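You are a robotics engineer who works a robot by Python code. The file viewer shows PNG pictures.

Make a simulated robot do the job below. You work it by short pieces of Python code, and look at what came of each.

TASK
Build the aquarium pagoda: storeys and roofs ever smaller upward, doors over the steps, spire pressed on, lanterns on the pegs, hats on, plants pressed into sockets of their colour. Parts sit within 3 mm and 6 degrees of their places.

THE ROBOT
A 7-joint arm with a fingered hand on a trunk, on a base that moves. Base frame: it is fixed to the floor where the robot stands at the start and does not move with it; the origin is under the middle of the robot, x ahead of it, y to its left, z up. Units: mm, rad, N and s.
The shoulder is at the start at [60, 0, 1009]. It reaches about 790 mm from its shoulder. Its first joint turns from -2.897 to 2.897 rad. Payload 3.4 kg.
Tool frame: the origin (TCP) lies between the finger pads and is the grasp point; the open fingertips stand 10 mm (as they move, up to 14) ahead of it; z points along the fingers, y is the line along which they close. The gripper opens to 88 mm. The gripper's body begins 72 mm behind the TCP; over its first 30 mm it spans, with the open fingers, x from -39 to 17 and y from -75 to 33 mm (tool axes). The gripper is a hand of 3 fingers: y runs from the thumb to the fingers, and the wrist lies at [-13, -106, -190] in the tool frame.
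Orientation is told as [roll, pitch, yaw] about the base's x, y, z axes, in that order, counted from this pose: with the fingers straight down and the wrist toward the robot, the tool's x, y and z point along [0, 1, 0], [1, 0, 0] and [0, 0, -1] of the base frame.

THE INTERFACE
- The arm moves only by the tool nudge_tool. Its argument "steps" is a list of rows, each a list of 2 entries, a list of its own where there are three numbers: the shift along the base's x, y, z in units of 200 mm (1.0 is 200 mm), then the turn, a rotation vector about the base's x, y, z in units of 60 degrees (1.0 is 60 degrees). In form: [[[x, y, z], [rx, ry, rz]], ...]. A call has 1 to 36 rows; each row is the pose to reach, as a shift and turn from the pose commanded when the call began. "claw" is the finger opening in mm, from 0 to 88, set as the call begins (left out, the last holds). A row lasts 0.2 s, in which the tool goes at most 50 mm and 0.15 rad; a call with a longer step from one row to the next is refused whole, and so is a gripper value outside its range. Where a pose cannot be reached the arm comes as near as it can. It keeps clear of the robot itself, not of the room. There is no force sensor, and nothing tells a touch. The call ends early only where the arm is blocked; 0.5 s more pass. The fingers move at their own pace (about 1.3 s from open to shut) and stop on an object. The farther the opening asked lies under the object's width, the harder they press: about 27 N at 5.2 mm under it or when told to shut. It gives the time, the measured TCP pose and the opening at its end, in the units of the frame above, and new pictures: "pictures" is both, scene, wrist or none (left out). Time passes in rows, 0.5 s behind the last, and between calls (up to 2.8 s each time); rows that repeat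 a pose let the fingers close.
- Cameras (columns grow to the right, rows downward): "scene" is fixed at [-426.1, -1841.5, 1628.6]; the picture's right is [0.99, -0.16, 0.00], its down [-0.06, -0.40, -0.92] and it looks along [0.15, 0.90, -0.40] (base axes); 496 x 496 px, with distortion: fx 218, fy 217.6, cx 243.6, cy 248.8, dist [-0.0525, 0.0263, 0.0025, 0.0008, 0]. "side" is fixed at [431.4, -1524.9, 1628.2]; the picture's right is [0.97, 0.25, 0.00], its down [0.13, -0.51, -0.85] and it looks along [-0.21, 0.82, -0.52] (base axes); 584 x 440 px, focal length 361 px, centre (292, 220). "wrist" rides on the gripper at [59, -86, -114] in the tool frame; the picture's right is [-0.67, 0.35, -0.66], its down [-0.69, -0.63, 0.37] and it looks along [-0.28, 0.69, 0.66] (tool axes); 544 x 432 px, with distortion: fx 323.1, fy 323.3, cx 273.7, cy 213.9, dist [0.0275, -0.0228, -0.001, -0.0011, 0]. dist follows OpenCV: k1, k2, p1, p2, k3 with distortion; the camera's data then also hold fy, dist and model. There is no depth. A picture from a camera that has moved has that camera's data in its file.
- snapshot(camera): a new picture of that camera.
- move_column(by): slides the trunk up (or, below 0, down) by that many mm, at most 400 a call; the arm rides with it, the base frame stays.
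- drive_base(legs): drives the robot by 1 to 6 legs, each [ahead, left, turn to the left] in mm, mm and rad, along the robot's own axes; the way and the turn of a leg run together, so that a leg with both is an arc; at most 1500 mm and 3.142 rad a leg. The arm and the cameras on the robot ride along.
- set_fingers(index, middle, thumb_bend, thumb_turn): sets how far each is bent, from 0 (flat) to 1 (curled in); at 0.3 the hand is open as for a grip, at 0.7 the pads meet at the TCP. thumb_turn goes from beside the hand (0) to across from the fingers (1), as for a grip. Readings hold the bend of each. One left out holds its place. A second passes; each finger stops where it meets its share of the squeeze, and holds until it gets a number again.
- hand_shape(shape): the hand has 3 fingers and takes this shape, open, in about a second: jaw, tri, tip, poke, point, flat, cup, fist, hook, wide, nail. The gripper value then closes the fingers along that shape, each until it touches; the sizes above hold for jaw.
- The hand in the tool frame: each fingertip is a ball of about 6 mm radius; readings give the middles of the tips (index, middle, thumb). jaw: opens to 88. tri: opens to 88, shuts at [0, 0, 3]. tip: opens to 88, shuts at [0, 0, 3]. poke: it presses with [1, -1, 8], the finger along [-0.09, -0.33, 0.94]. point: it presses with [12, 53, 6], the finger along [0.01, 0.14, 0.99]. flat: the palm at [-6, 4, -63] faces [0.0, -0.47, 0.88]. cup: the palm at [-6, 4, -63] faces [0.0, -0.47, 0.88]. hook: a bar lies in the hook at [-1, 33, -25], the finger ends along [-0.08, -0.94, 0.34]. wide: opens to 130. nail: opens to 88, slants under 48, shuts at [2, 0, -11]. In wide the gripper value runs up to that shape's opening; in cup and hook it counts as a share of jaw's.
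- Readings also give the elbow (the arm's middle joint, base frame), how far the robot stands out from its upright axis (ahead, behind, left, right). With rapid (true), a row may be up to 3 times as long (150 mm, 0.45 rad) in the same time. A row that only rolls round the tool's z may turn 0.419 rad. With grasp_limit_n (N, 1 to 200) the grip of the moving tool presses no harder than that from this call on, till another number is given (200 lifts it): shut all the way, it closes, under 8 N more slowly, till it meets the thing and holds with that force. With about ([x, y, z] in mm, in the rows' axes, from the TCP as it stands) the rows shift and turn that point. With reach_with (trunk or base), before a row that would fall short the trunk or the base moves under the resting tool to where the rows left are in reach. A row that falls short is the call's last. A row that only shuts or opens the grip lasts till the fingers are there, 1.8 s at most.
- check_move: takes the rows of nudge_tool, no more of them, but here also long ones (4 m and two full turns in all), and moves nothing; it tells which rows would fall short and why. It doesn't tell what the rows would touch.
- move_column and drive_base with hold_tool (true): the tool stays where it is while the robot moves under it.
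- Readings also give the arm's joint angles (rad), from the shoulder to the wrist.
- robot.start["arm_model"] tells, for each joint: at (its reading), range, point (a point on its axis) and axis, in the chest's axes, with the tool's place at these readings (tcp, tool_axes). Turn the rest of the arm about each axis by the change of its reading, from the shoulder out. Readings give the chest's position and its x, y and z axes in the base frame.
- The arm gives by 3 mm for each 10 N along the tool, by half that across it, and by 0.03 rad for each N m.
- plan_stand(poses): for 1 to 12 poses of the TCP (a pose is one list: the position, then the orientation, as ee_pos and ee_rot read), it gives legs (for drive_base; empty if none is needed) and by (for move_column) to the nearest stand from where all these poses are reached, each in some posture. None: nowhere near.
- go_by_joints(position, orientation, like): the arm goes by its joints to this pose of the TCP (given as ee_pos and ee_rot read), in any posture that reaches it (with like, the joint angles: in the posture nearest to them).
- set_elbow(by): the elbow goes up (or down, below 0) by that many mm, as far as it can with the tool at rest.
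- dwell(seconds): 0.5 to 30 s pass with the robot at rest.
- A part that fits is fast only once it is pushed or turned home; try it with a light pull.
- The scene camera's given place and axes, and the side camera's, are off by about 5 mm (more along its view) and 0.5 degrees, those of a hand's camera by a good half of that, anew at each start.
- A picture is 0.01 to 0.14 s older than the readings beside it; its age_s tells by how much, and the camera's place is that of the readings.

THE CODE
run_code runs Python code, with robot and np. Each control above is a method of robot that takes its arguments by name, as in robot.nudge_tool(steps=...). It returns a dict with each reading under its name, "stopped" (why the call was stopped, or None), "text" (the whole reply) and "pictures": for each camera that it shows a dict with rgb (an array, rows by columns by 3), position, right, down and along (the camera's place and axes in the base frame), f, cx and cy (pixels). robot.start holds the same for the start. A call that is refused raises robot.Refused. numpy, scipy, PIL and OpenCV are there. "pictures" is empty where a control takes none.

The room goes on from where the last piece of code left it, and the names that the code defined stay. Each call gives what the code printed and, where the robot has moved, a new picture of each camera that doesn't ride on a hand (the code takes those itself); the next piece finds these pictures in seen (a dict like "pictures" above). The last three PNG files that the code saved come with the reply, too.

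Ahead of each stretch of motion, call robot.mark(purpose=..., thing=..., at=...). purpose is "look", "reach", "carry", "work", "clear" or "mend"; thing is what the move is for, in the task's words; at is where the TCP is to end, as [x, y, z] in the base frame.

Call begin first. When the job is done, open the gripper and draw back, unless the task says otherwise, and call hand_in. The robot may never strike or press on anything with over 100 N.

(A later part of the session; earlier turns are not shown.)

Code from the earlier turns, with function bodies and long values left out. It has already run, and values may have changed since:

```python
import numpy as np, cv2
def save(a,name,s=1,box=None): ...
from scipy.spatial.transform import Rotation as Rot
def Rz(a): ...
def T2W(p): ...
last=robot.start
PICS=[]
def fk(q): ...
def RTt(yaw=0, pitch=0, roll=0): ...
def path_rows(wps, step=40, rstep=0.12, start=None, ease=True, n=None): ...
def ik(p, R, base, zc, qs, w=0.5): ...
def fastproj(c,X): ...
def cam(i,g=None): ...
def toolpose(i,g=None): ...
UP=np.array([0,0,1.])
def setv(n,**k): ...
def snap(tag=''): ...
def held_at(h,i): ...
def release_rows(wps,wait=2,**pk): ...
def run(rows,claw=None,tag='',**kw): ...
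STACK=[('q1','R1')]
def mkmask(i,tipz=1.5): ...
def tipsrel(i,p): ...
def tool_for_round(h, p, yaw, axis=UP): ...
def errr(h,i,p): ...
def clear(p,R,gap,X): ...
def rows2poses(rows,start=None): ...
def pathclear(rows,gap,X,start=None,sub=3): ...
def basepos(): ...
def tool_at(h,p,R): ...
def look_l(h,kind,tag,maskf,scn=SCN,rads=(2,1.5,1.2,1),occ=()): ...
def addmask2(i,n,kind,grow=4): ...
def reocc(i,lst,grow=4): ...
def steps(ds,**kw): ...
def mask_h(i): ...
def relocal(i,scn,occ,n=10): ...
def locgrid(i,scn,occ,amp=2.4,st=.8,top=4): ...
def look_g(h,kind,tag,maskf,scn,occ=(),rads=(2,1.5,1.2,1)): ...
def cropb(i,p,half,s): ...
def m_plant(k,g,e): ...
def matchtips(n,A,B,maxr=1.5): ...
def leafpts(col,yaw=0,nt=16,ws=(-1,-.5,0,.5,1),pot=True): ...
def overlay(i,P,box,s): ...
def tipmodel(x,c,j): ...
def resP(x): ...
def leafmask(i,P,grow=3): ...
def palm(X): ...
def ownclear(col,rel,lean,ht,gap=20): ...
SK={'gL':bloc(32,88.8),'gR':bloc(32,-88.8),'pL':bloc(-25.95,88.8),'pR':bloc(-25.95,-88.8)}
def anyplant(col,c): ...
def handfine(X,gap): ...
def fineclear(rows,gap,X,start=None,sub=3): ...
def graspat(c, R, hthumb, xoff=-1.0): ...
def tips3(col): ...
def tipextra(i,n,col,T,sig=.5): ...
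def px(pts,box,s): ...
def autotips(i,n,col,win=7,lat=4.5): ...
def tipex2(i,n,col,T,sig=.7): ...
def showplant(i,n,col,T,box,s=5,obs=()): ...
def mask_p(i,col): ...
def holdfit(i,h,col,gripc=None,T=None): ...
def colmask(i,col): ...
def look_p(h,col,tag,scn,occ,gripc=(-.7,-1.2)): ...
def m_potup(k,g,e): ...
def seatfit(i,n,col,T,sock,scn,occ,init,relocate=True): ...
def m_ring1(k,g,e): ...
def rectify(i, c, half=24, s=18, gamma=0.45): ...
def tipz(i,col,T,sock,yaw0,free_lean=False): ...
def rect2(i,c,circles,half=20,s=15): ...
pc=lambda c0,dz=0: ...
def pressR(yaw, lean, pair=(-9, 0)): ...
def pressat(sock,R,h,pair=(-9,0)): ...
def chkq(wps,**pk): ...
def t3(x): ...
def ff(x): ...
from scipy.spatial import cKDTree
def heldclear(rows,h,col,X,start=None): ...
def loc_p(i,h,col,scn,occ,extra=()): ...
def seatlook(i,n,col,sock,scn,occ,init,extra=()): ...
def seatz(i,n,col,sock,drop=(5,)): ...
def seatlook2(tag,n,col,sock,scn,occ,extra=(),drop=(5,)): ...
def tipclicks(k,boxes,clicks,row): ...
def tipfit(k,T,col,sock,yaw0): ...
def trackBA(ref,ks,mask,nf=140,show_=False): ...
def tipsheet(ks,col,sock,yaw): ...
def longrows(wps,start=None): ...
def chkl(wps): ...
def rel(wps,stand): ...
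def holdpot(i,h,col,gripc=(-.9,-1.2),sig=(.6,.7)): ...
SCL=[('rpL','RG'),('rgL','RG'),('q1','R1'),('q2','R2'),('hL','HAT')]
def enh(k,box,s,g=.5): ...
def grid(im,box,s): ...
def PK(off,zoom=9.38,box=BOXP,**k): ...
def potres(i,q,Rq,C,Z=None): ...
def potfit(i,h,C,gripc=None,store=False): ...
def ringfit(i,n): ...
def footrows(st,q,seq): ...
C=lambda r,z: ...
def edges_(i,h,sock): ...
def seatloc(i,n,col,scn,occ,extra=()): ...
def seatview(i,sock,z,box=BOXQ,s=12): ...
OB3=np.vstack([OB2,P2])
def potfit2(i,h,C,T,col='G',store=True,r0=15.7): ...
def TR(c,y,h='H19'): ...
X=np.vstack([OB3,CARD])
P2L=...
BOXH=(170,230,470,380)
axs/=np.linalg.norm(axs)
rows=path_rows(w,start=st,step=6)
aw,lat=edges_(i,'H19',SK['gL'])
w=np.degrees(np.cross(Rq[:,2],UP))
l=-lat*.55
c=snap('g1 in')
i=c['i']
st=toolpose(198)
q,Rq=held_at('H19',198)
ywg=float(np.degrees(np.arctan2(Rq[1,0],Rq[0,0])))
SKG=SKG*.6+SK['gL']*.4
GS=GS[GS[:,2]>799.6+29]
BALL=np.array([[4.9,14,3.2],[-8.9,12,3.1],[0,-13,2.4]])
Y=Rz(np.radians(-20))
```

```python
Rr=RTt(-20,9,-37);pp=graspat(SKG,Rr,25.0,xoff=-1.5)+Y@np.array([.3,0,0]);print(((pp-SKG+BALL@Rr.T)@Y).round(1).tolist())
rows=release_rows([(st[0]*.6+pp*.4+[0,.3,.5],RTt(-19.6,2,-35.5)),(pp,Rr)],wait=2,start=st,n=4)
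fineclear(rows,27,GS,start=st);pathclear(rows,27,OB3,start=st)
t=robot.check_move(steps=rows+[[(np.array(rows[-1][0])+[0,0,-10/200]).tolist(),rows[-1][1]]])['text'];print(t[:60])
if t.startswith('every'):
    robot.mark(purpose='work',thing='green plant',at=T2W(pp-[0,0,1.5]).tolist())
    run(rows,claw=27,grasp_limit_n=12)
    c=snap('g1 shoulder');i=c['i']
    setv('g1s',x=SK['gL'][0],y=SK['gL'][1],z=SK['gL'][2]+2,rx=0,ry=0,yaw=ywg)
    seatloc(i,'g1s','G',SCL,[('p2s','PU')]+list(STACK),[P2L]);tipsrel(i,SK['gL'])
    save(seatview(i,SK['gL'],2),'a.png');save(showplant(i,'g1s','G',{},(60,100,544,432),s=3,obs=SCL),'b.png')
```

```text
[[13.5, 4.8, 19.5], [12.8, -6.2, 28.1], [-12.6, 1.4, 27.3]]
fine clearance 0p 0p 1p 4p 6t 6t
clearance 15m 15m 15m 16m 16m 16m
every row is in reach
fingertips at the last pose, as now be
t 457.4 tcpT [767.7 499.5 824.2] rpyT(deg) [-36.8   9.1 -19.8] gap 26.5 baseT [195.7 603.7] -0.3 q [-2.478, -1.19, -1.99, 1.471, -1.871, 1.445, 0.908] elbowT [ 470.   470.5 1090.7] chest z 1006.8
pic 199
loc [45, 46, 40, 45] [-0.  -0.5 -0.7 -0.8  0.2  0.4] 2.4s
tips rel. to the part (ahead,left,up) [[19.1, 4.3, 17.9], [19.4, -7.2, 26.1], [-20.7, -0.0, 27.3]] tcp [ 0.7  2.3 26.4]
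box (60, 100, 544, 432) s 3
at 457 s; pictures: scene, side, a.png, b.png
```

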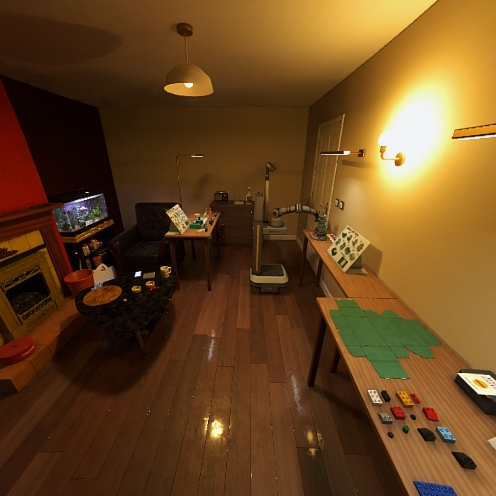

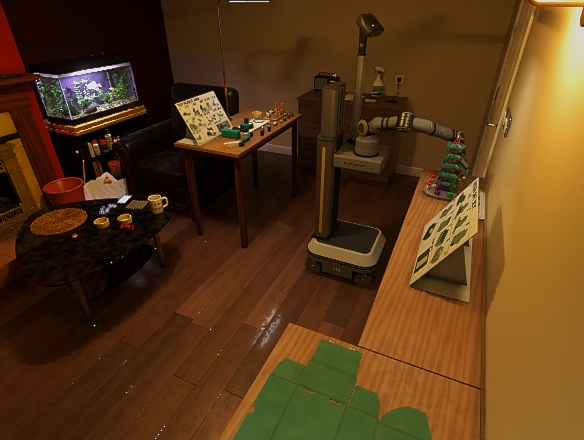

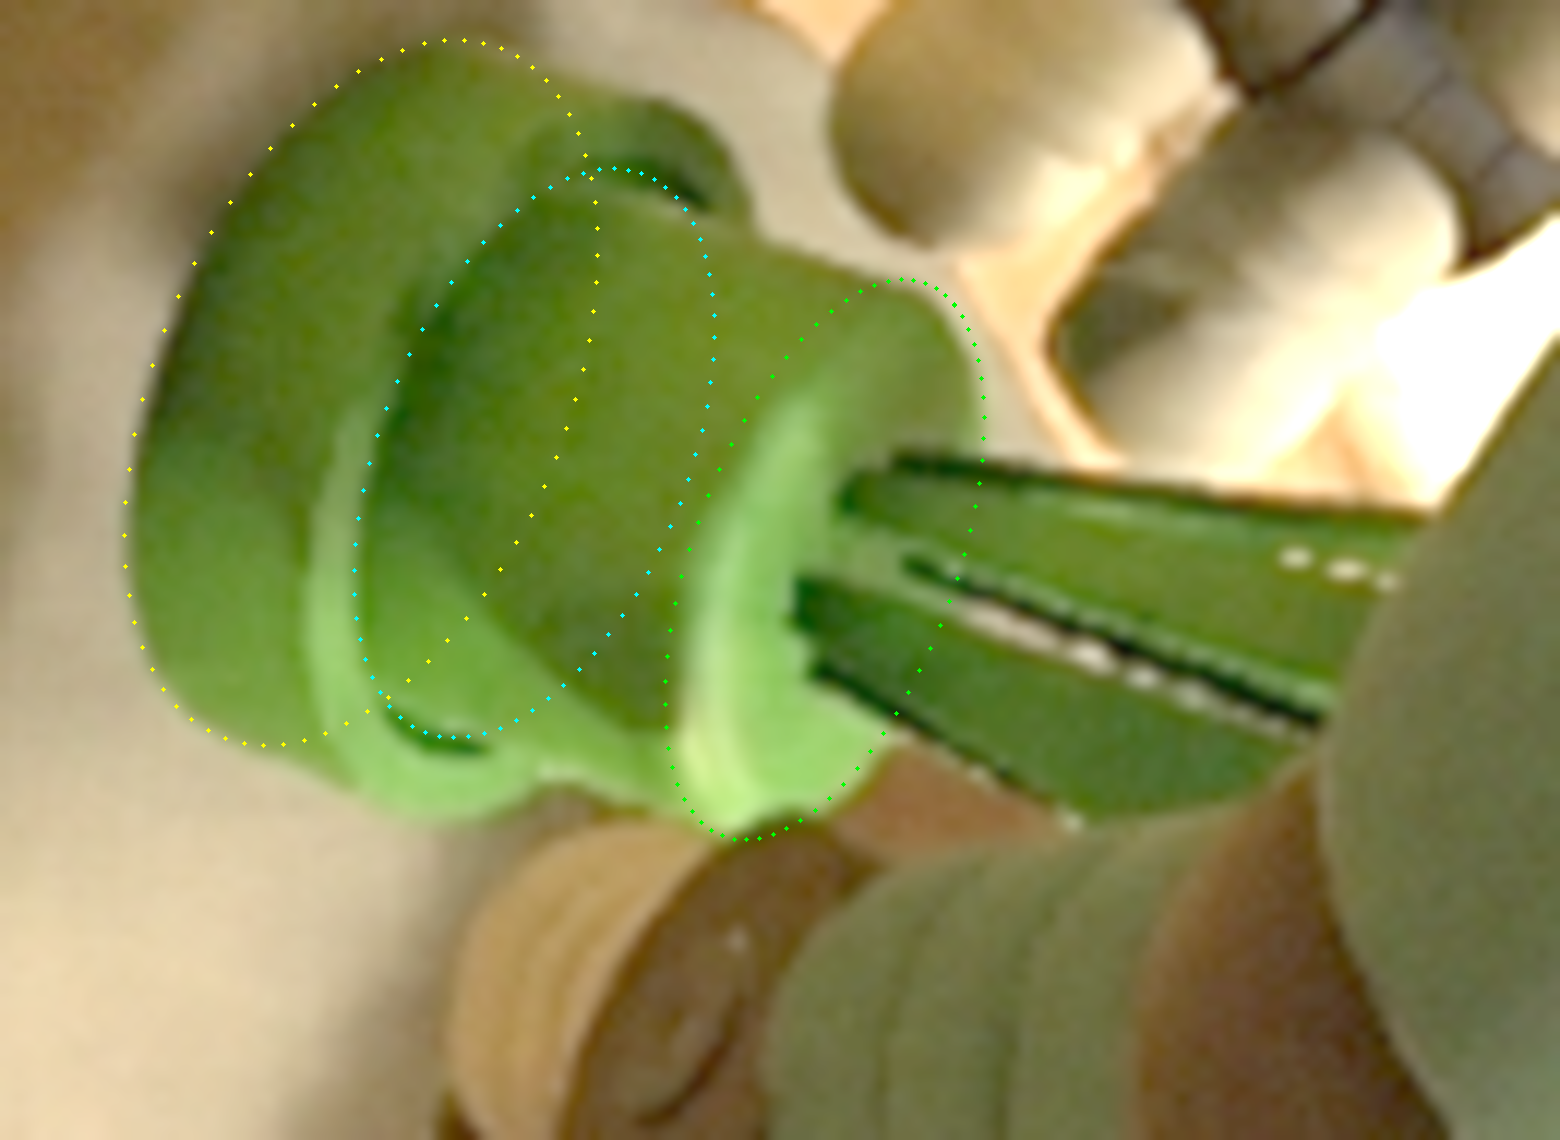

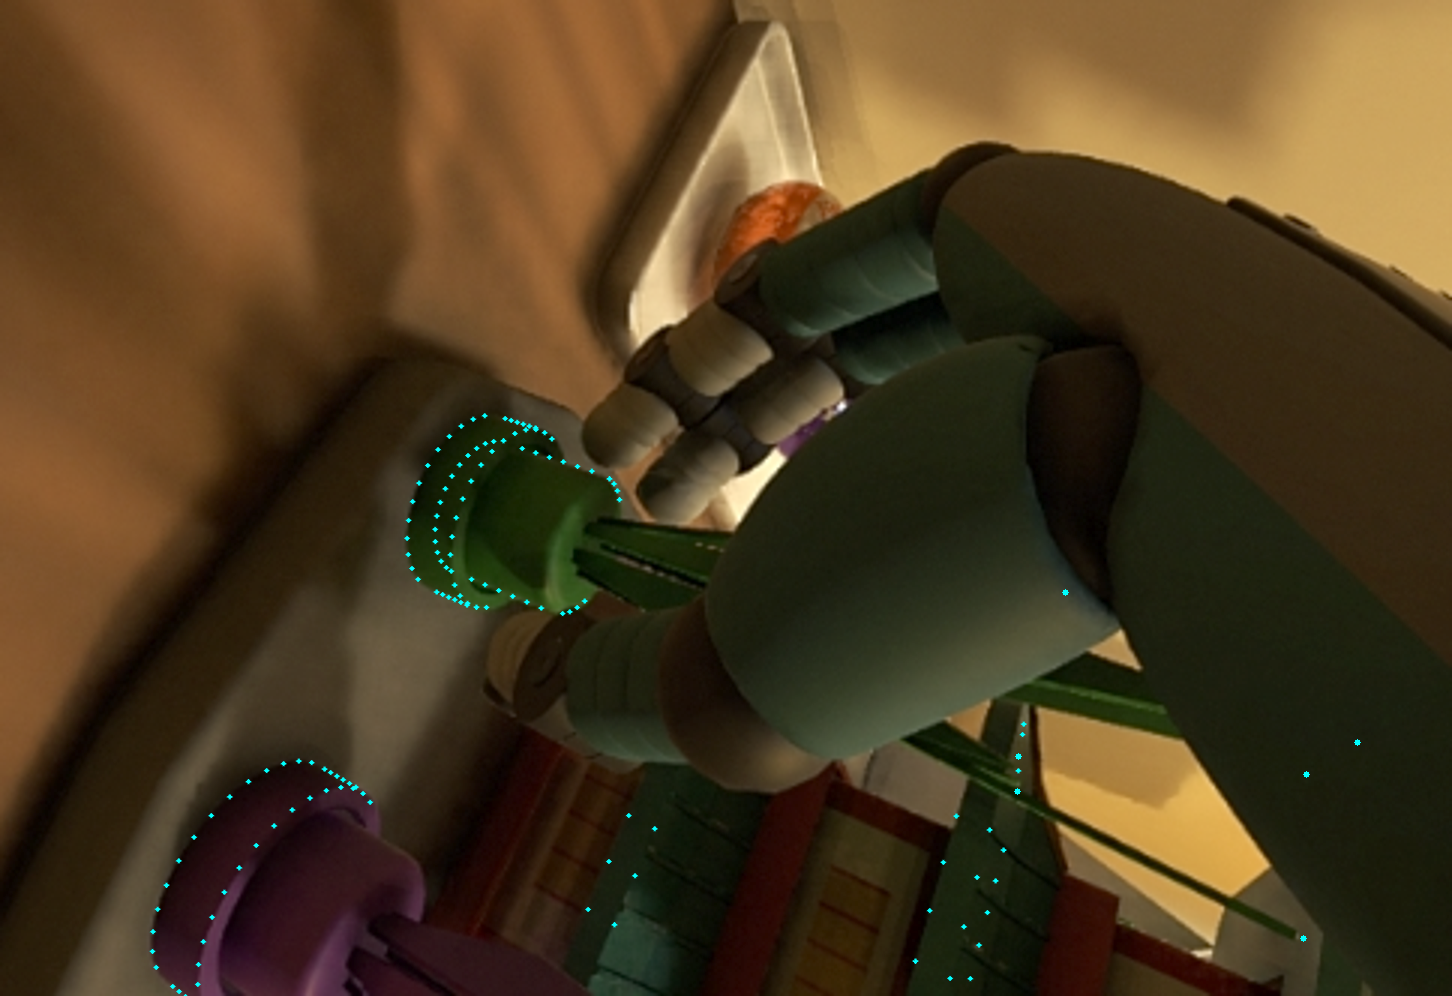

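```python
d0=Y@np.array([.6,0,.8])
seq=[d0]*3+[d0+Y@np.array([-max(0,z-1.4)*.06,-max(0,z-1.4)*.25,-z]) for z in(2,4,6,8,9.5,9.5)]
steps(seq,claw=11,grasp_limit_n=12)
c=snap('g1 pressed');i=c['i'];seatloc(i,'g1s','G',SCL,[('p2s','PU')]+list(STACK),[P2L]);tipsrel(i,SK['gL'])
save(np.hstack([seatview(k,SK['gL'],2,box=(180,235,290,320),s=8.5) for k in(199,i)]),'a.png');save(showplant(i,'g1s','G',{},(60,100,544,432),s=3,obs=SCL),'b.png')
```

```text
t 460.0 tcpT [770.6 498.9 823.5] rpyT(deg) [-36.8   8.5 -19.9] gap 14.5 baseT [195.7 603.7] -0.3 q [-2.48, -1.196, -1.997, 1.468, -1.883, 1.438, 0.915] elbowT [ 471.1  472.7 1089. ] chest z 1007.0
[[5.2, 11.5, 2.4], [-9.0, 8.6, 0.7], [-1.4, -10.7, 2.6]]
pic 200
loc [43, 44, 42, 45] [ 0.2 -2.   0.7 -0.7  0.9  0.7] 2.4s
tips rel. to the part (ahead,left,up) [[12.7, 4.8, 18.1], [11.3, -5.5, 28.4], [-8.7, -0.5, 25.2]] tcp [ 2.   2.1 24.9]
box (60, 100, 544, 432) s 3
at 460 s; pictures: scene, side, a.png, b.png
```

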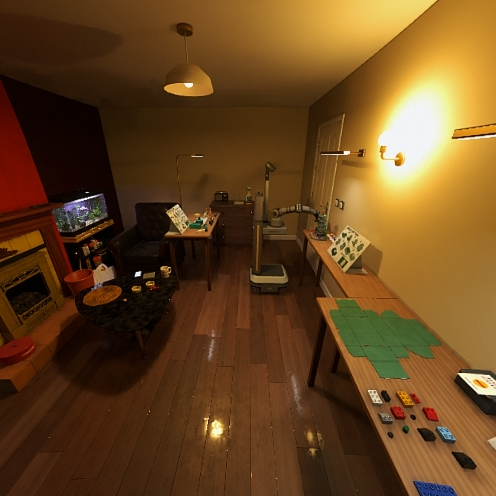

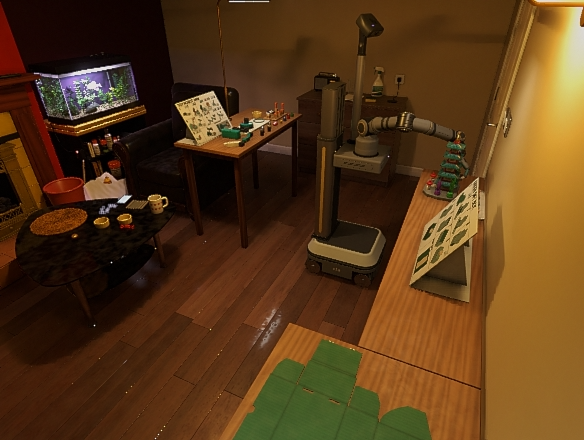

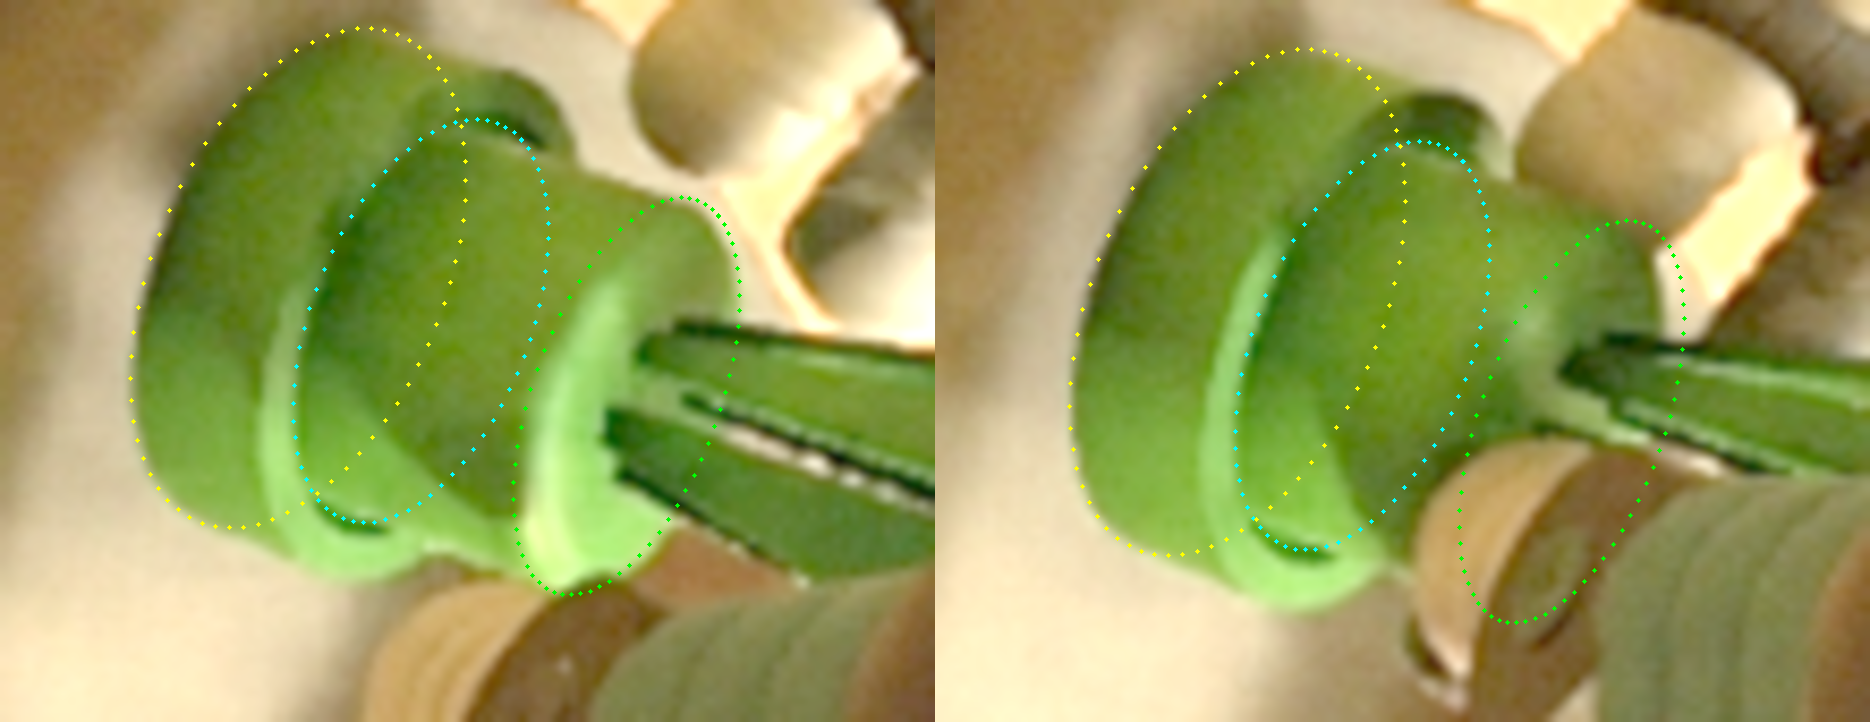

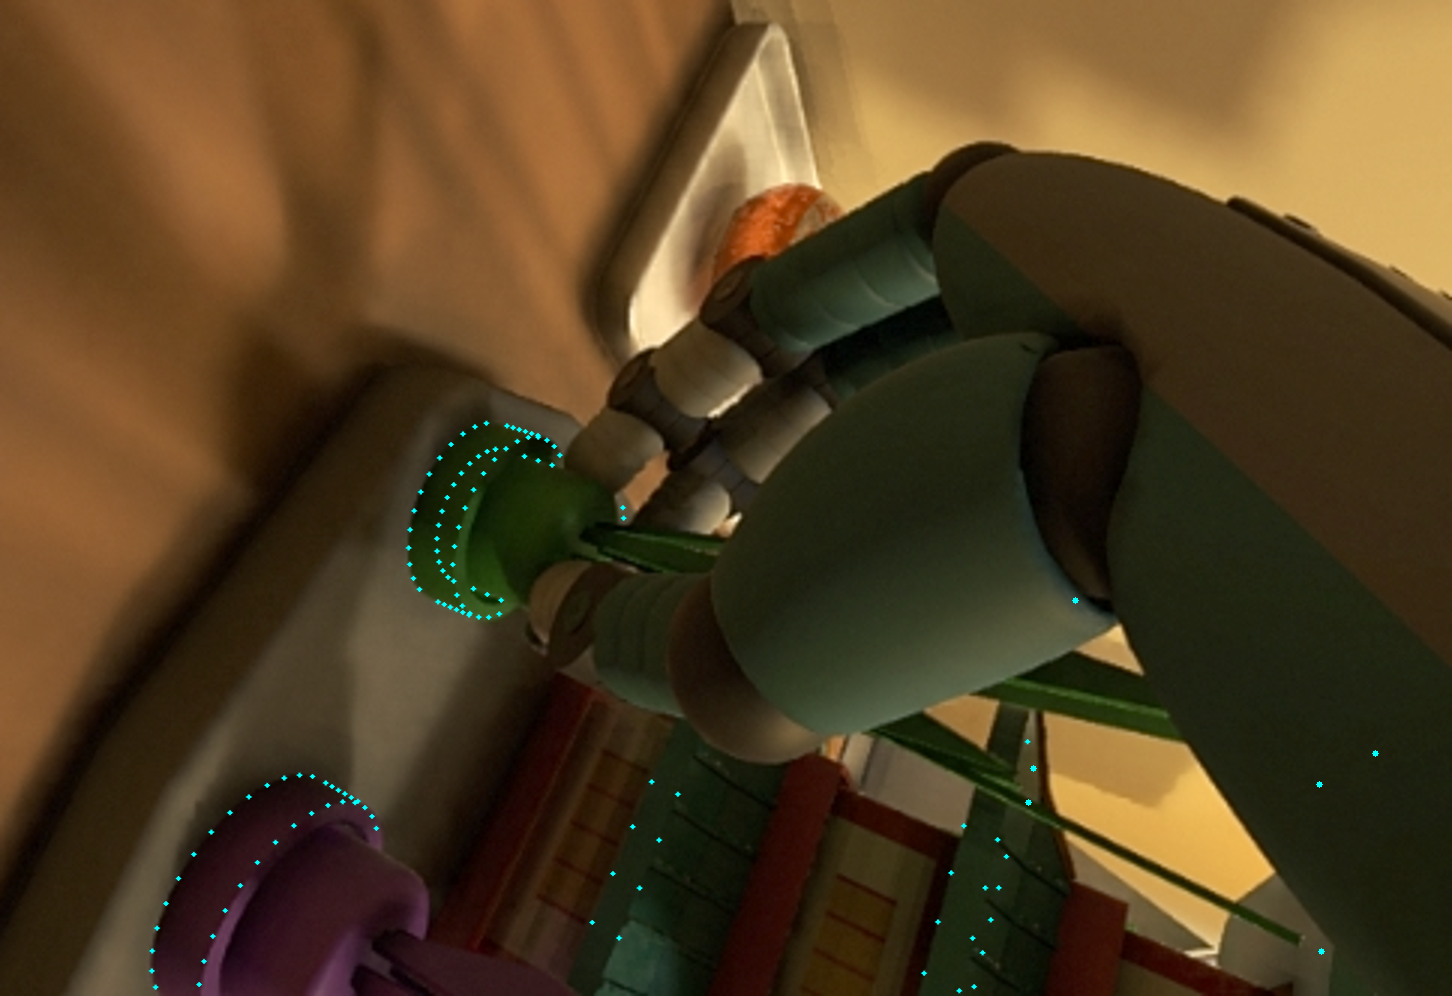

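```python
st=toolpose(199);up=-(seq[-1]-d0)+[0,0,.3];stt=(st[0]+d0+[0,0,.3],st[1])
SKG=SK['gL']+np.array([.3,-1.0,0])
GS=SKG+[0,0,.6]+leafpts('G',ywg,nt=50,pot=False);GS=GS[GS[:,2]>799.6+27]
Rw=RTt(-20,1,-38);pw=graspat(SKG,Rw,18.5)+Y@np.array([.4,-1,0]);print(((pw-SKG+np.array([[4.9,15,3.2],[-8.9,14,3.1],[0,-16.5,2.4]])@Rw.T)@Y).round(1).tolist())
rows=release_rows([(pw,Rw)],wait=1,start=stt,n=3)
if fineclear(rows,27,GS,start=stt)[0]>2.5 and pathclear(rows,27,OB3,start=stt)[0]>10:
    steps([up*.5,up])
    robot.mark(purpose='work',thing='green plant',at=T2W(pw).tolist())
    run(rows,claw=27)
    steps([(0,0,0)]*5,claw=14,grasp_limit_n=1)
    c=snap('g1 wall');i=c['i'];setv('g1s',z=SK['gL'][2]+.6);seatloc(i,'g1s','G',SCL,[('p2s','PU')]+list(STACK),[P2L]);tipsrel(i,SK['gL'])
    save(seatview(i,SK['gL'],.5,box=(185,235,295,320),s=8.5),'a.png')
```

```text
[[15.3, 3.3, 14.8], [14.5, -7.5, 23.4], [-16.1, -0.0, 19.0]]
fine clearance 6t 6t 7t 8p
clearance 17m 16m 16m 16m
t 461.8 tcpT [768.9 499.7 824.9] rpyT(deg) [-36.7   8.7 -19.9] gap 13.9 baseT [195.7 603.7] -0.3 q [-2.478, -1.185, -1.991, 1.473, -1.873, 1.443, 0.911] elbowT [ 471.2  468.8 1092.6] chest z 1007.1
[[4.9, 13.8, 3.8], [-9.2, 11.2, 3.4], [0.4, -12.5, 2.1]]
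t 463.9 tcpT [767.9 499.7 820.8] rpyT(deg) [-38.    0.9 -20. ] gap 27.4 baseT [195.7 603.7] -0.3 q [-2.47, -1.164, -2.035, 1.587, -1.995, 1.433, 1.091] elbowT [ 469.6  468.9 1097.4] chest z 1007.1
t 466.3 tcpT [767.7 499.3 820.8] rpyT(deg) [-37.9   1.  -20.1] gap 18.5 baseT [195.7 603.7] -0.3 q [-2.466, -1.162, -2.035, 1.59, -1.997, 1.431, 1.093] elbowT [ 468.7  469.3 1096.3] chest z 1007.1
[[4.9, 14.0, 4.2], [-9.0, 15.0, 3.2], [1.0, -17.5, 2.8]]
pic 201
loc [36, 35, 35, 28] [-0.5 -0.4  0.6 -2.6 -0.3 -0.3] 2.6s
tips rel. to the part (ahead,left,up) [[14.4, 3.3, 15.8], [15.5, -7.0, 25.1], [-17.1, 1.1, 19.8]] tcp [ 0.5  2.1 22.3]
at 466 s; pictures: scene, side, a.png
```

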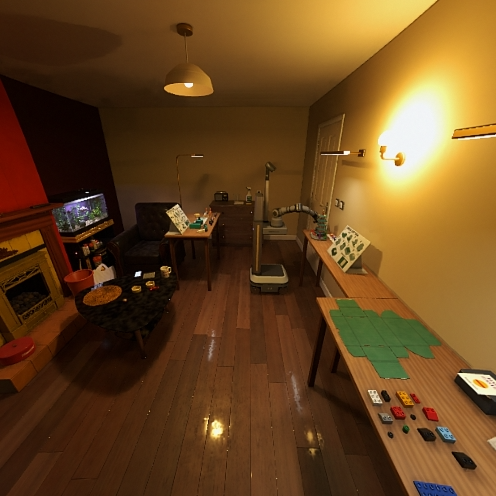

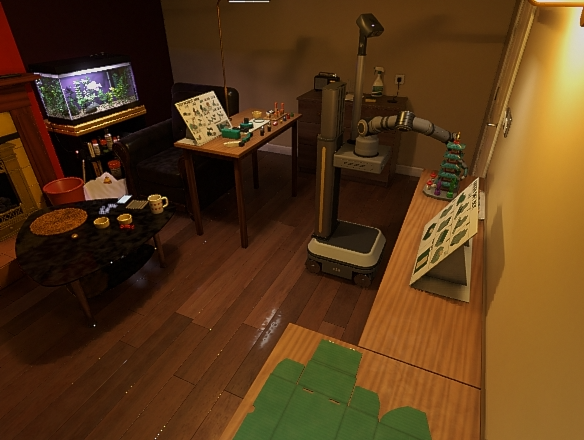

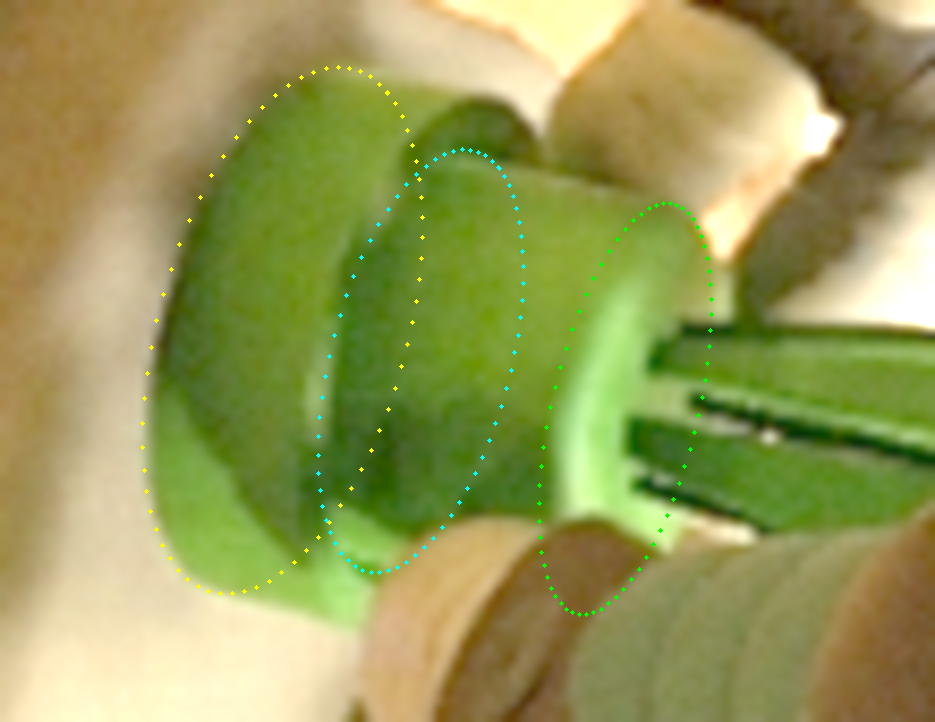

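```python
robot.mark(purpose='work',thing='green plant',at=T2W(pw+[0,0,3]).tolist())
steps([(0,0,1),(0,0,2),(0,0,3)])
c=snap('g1 pulled');i=c['i'];seatloc(i,'g1s','G',SCL,[('p2s','PU')]+list(STACK),[P2L]);tipsrel(i,SK['gL'])
save(np.hstack([seatview(k,SK['gL'],.5,box=(185,235,295,320),s=8.5) for k in(201,i)]),'a.png')
```

```text
t 467.2 tcpT [766.6 498.4 821.6] rpyT(deg) [-37.9   1.  -20. ] gap 18.6 baseT [195.7 603.7] -0.3 q [-2.463, -1.159, -2.032, 1.592, -1.993, 1.431, 1.087] elbowT [ 466.   468.5 1095.6] chest z 1007.0
[[5.3, 14.8, 3.8], [-9.0, 15.0, 3.2], [1.0, -17.5, 2.8]]
pic 202
loc [39, 41, 39, 38] [ 0.7 -2.4  1.  -1.2 -0.3  0.1] 2.2s
tips rel. to the part (ahead,left,up) [[15.5, 3.0, 17.4], [15.9, -8.0, 26.6], [-16.7, 0.2, 21.3]] tcp [ 0.8  1.1 23.9]
at 467 s; pictures: scene, side, a.png
```

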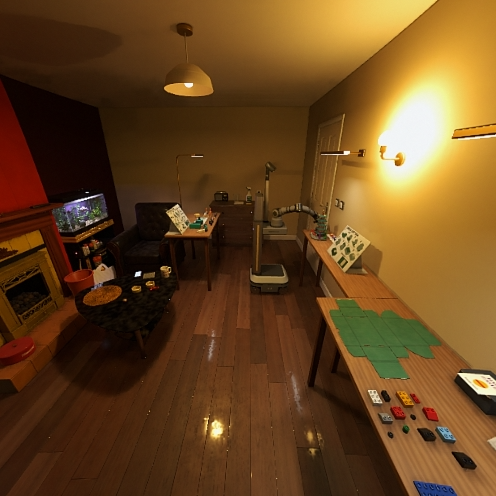

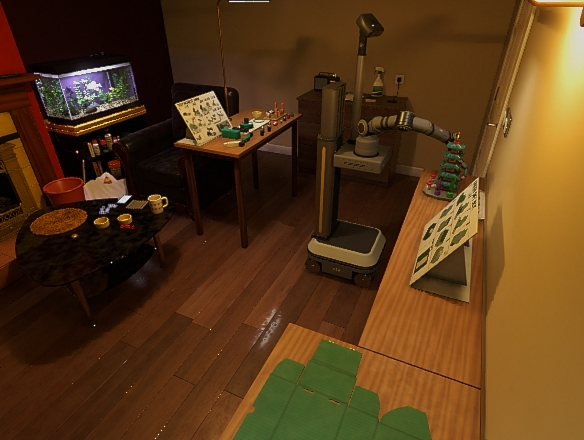

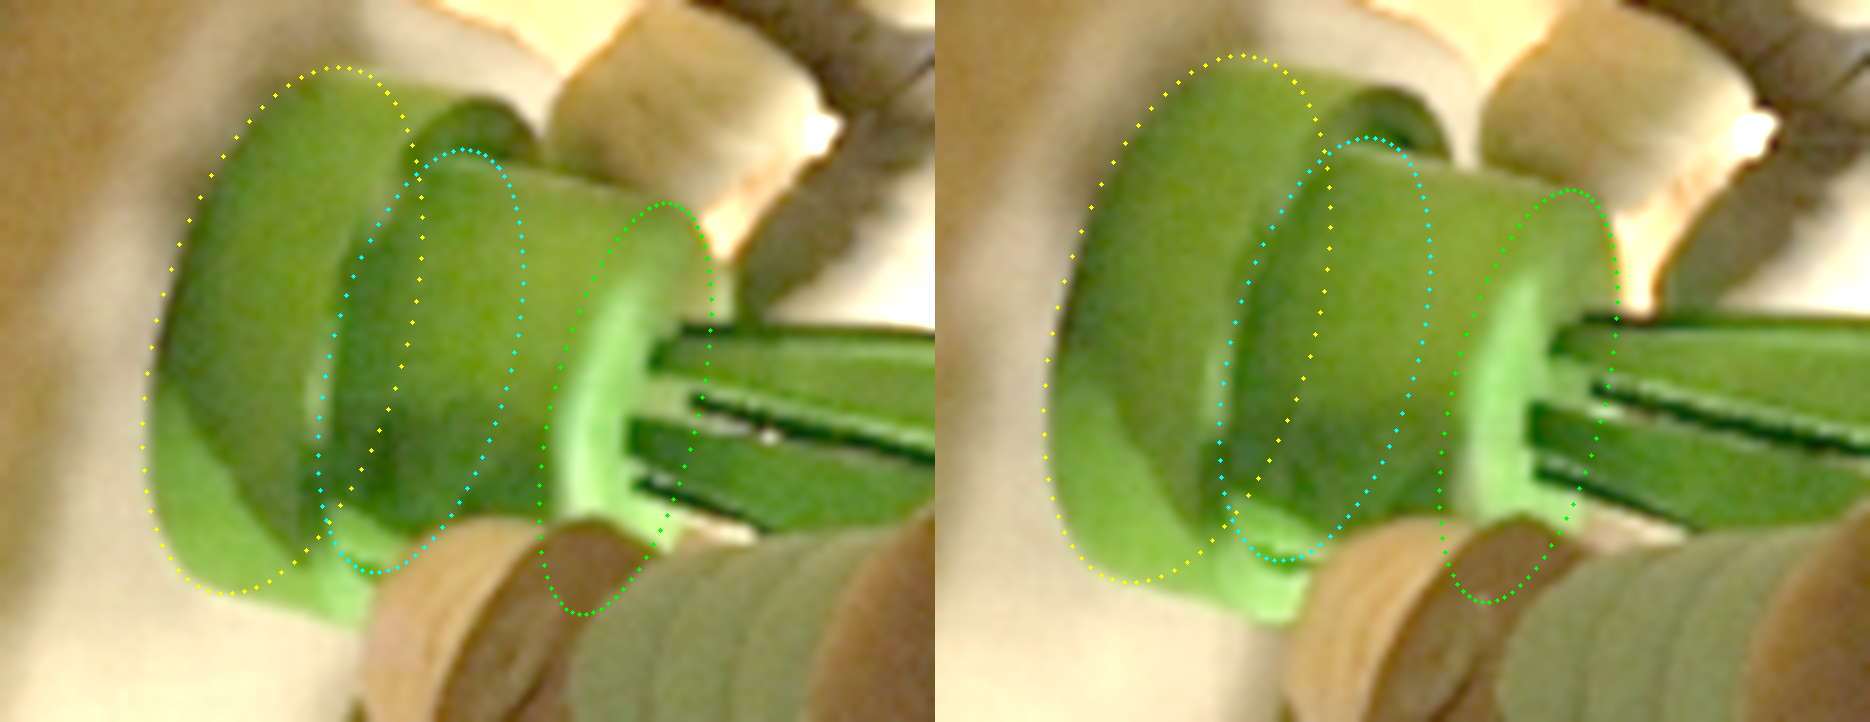

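```python
p,R=toolpose(202);G1S=SKG+[0,0,.6]+leafpts('G',ywg,nt=50)
wd=[(p-R@[-12,0,30],R),(p-R@[-28,0,85],R)]
rows=release_rows(wd,start=(p,R),step=25);a=fineclear(rows,32,GS,start=(p,R));b=pathclear(rows,32,OB3,start=(p,R))
t=robot.check_move(steps=rows)['text'];print(t[:80])
if t.startswith('every') and a[0]>3 and b[0]>10:
    robot.mark(purpose='clear',thing='green plant',at=T2W(wd[1][0]).tolist())
    run(rows,claw=32,grasp_limit_n=10)
    c=snap('g1 left');i=c['i'];seatloc(i,'g1s','G',SCL,[('p2s','PU')]+list(STACK),[P2L])
    save(showplant(i,'g1s','G',{},(60,100,544,432),s=3,obs=SCL),'a.png')
```

```text
fine clearance 8p 8p 9m 11m 19m 35m 50m
clearance 16m 16m 18m 30t 45t 59t 72t
every row is in reach
fingertips at the last pose, as now bent (base frame): [[8
t 470.2 tcpT [791.9 569.6 873.1] rpyT(deg) [-37.9   1.  -20.1] gap 30.6 baseT [195.7 603.7] -0.3 q [-2.683, -1.147, -1.976, 1.379, -1.904, 1.559, 1.0] elbowT [ 490.4  518.5 1101.1] chest z 1007.1
pic 203
loc [53, 53, 53, 53] [ 0.5 -0.3 -0.6 -0.7  0.4  0.9] 2.4s
box (60, 100, 544, 432) s 3
at 470 s; pictures: scene, side, a.png
```

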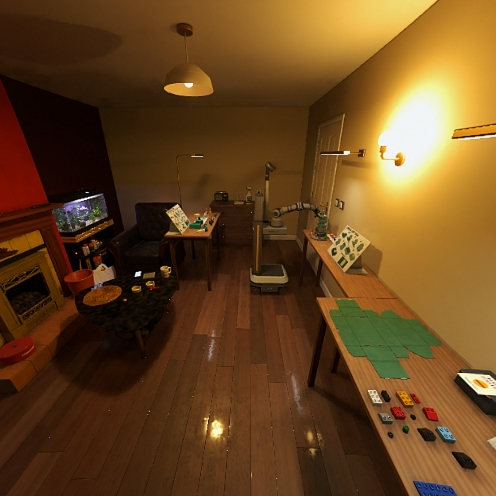

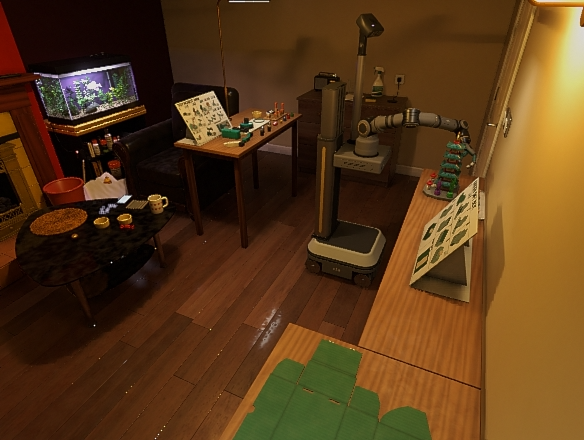

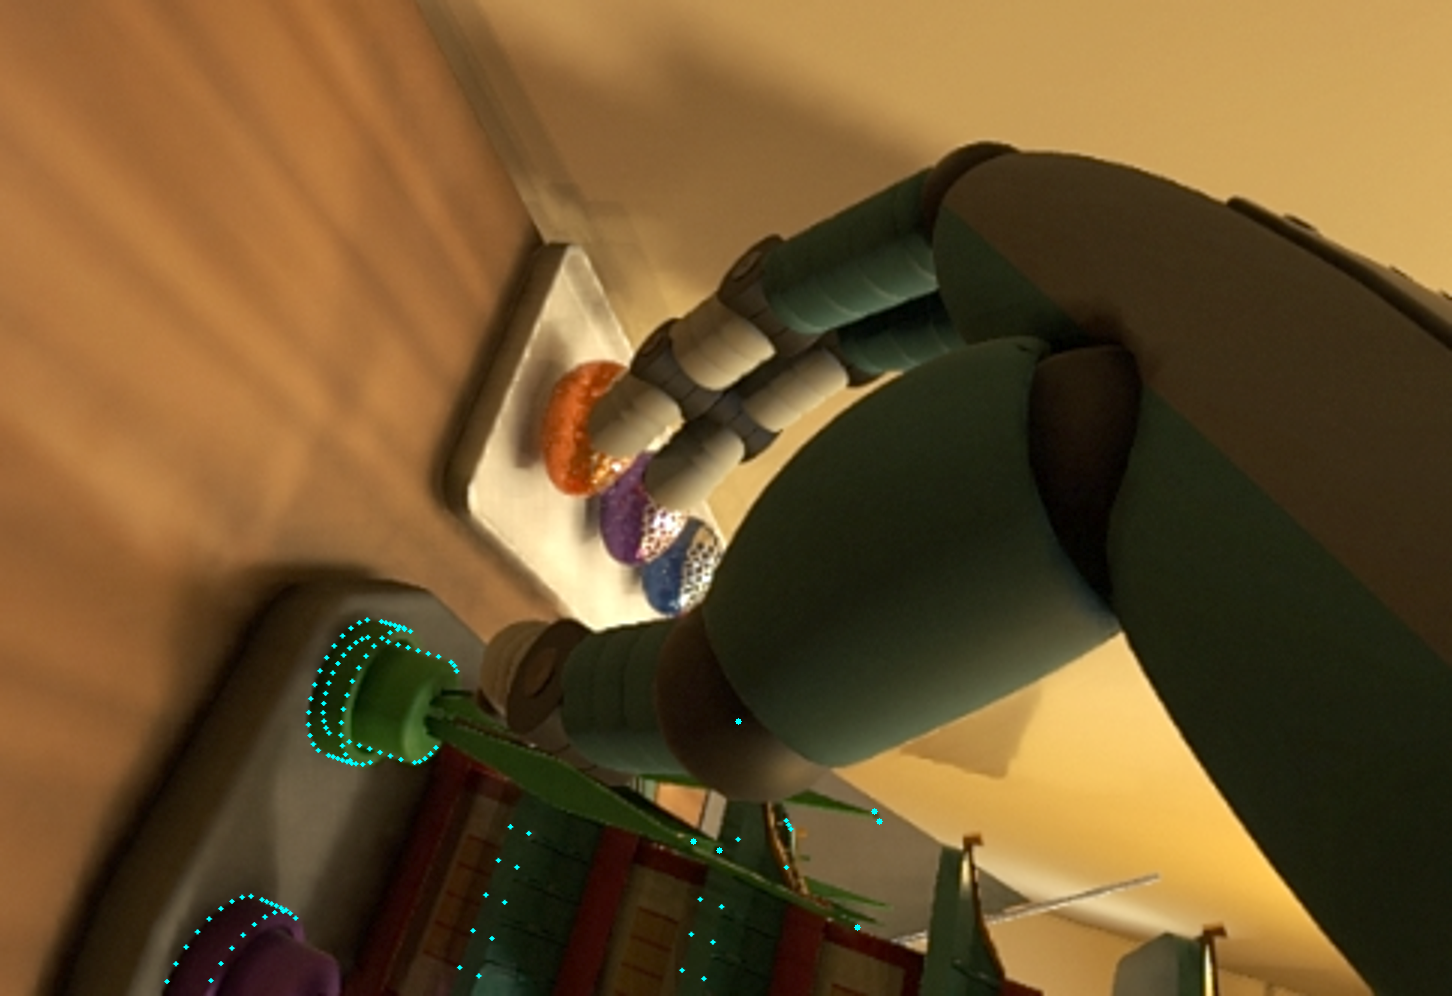

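```python
mkmask(203);HM=cv2.dilate(PICS[203]['mask'],np.ones((15,15),'u1'));tp0,Rt0=toolpose(203);c0=cam(203)
ALL=np.vstack([OB3,G1S]);sub=ALL[np.random.RandomState(0).choice(len(ALL),300,replace=False)]
print(ALL.min(0),ALL.max(0));sub=np.vstack([sub,[[727,410,ALL[:,2].max()]]*15])
b=basepos();q00=np.array(last['joint angles']);res=[]
import itertools
for u_,v_,z_,y,pt_,ln in itertools.product((500,540,580),(420,480,540,600,660),(900,950,1000),range(-60,31,15),range(-40,11,10),range(-30,31,15)):
    R_=RTt(y,pt_,ln);p_=np.array([u_,v_,z_],float);wr=p_+R_@[-13,-106,-190]
    if np.linalg.norm(wr-[b[0]+60,b[1],1007])<285: continue
    Xt=(sub-p_)@R_
    if ((Xt-[59,-86,-114])@[-.28,.69,.66]).min()<80: continue
    U=fastproj(c0,tp0+Xt@Rt0.T);ins=(U[:,0]>5)&(U[:,0]<539)&(U[:,1]>5)&(U[:,1]<427)
    vis=ins.copy();vis[ins]=HM[U[ins,1].astype(int),U[ins,0].astype(int)]==0
    if vis.mean()>.97:
        cp=p_+R_@[59,-86,-114];d=cp-[727,410,900];rot=np.degrees(Rot.from_matrix(R_@Rt0.T).magnitude())
        res.append((rot+np.linalg.norm(p_-tp0)*.1+abs(np.degrees(np.arctan2(d[1],-d[0]))+4)*.8+np.degrees(np.arcsin(d[2]/np.linalg.norm(d)))*.5,vis.mean(),u_,v_,z_,y,pt_,ln,rot,np.degrees(np.arctan2(d[1],-d[0])),np.linalg.norm(d)))
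res.sort();print(len(res));print(np.array(res[:14]).round(1))
```

```text
[632.8 307.4 799.6] [ 786.2  511.7 1094. ]
145
[[  98.5    1.   580.   420.  1000.   -15.     0.   -15.    23.6   29.1  307.4]
 [  99.5    1.   540.   540.  1000.   -30.     0.   -30.    13.    52.1  377.8]
 [ 100.5    1.   580.   480.  1000.   -30.   -10.   -30.    16.5   50.2  315.7]
 [ 110.3    1.   580.   480.  1000.   -30.     0.   -15.    25.3   46.5  324.1]
 [ 113.1    1.   540.   600.   900.   -45.   -20.   -30.    32.5   61.5  388.7]
 [ 113.6    1.   580.   600.   900.   -45.   -20.   -30.    32.5   67.   371.4]
 [ 114.1    1.   540.   660.   900.   -45.   -10.   -30.    27.9   65.6  436.7]
 [ 114.7    1.   540.   600.   950.   -45.   -10.   -30.    27.9   61.9  393.4]
 [ 115.8    1.   580.   600.   950.   -45.   -10.   -30.    27.9   67.5  376.9]
 [ 116.2    1.   580.   540.   950.   -45.   -20.   -30.    32.5   62.7  326.8]
 [ 117.2    1.   540.   660.   900.   -45.   -20.   -30.    32.5   65.3  442.2]
 [ 117.2    1.   500.   660.   900.   -45.   -20.   -30.    32.5   60.7  460.3]
 [ 117.7    1.   540.   600.   950.   -45.   -20.   -30.    32.5   61.5  396.5]
 [ 117.9    1.   500.   660.   950.   -45.   -10.   -30.    27.9   61.   463.1]]
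at 470 s; pictures: none, as the robot has not moved
```

```python
pf=np.array([548,425,1000.]);Rf=RTt(-13,0,-15)
U=fastproj(c0,tp0+((sub-pf)@Rf)@Rt0.T);ins=(U[:,0]>5)&(U[:,0]<539)&(U[:,1]>5)&(U[:,1]<427);vis=ins.copy();vis[ins]=HM[U[ins,1].astype(int),U[ins,0].astype(int)]==0;print(vis.mean())
w=[(np.array([740,600,905.]),RTt(-19,1,-33)),(np.array([620,560,965.]),RTt(-16,0,-23)),(pf,Rf)]
rows=path_rows(w);a=pathclear(rows,60,ALL);t=chkq(w);print(t)
qq=np.array(last['joint angles']);tr=cKDTree(ALL);mn=[]
for pw_,Rw_ in rows2poses(rows,None):
    qq,e=ik(pw_,Rw_,(b[0],b[1],0),1007,qq,w=2);P_=fk(qq)[2]+[b[0],b[1],1007];S_=np.vstack([np.linspace(P_[k],P_[k+1],6) for k in range(2,6)]);mn.append(tr.query(S_)[0].min())
print('arm axis to pagoda',np.round(mn),qq.round(2),e)
```

```text
0.9968253968253968
clearance 61m 62m 65m 70m 75m 79m 72m 69m 71m 76i 84i
every row is in reach
arm axis to pagoda [178. 196. 213. 212. 210. 211. 212. 213. 216. 222. 225.] [-1.2 -1.4 -0.9  2.3 -1.6  1.6  0.6] 0.0021866401948041443
at 470 s; pictures: scene, side
```

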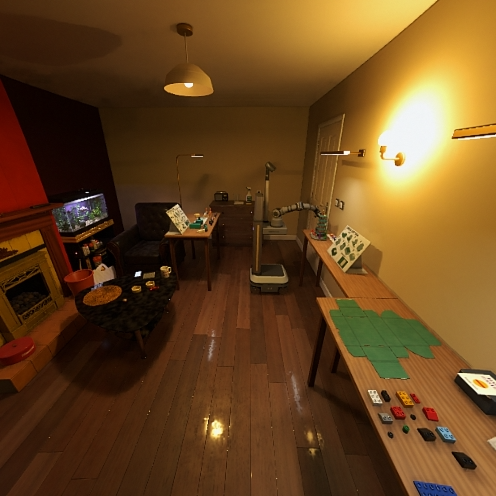

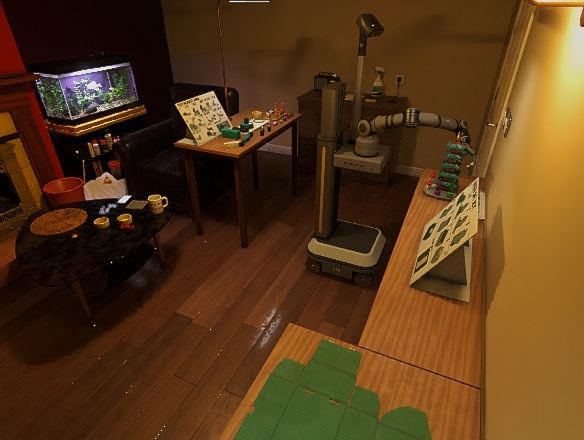

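```python
robot.mark(purpose='clear',thing='aquarium pagoda',at=T2W(pf).tolist())
run(rows,claw=60)
c=snap('final');i=c['i'];save(c['rgb'],'a.png',s=3)
s=robot.snapshot(camera='side')['pictures']['side']['rgb'];save(s,'b.png',s=9,box=(400,110,510,220))
```

```text
t 473.5 tcpT [549.6 424.9 999.3] rpyT(deg) [-15.2  -0.1 -13.1] gap 60.8 baseT [195.7 603.7] -0.3 q [-1.059, -1.182, -0.944, 2.339, -1.443, 1.319, 0.607] elbowT [ 169.2  380.7 1126.6] chest z 1006.6
pic 204
at 474 s; pictures: scene, side, a.png, b.png
```

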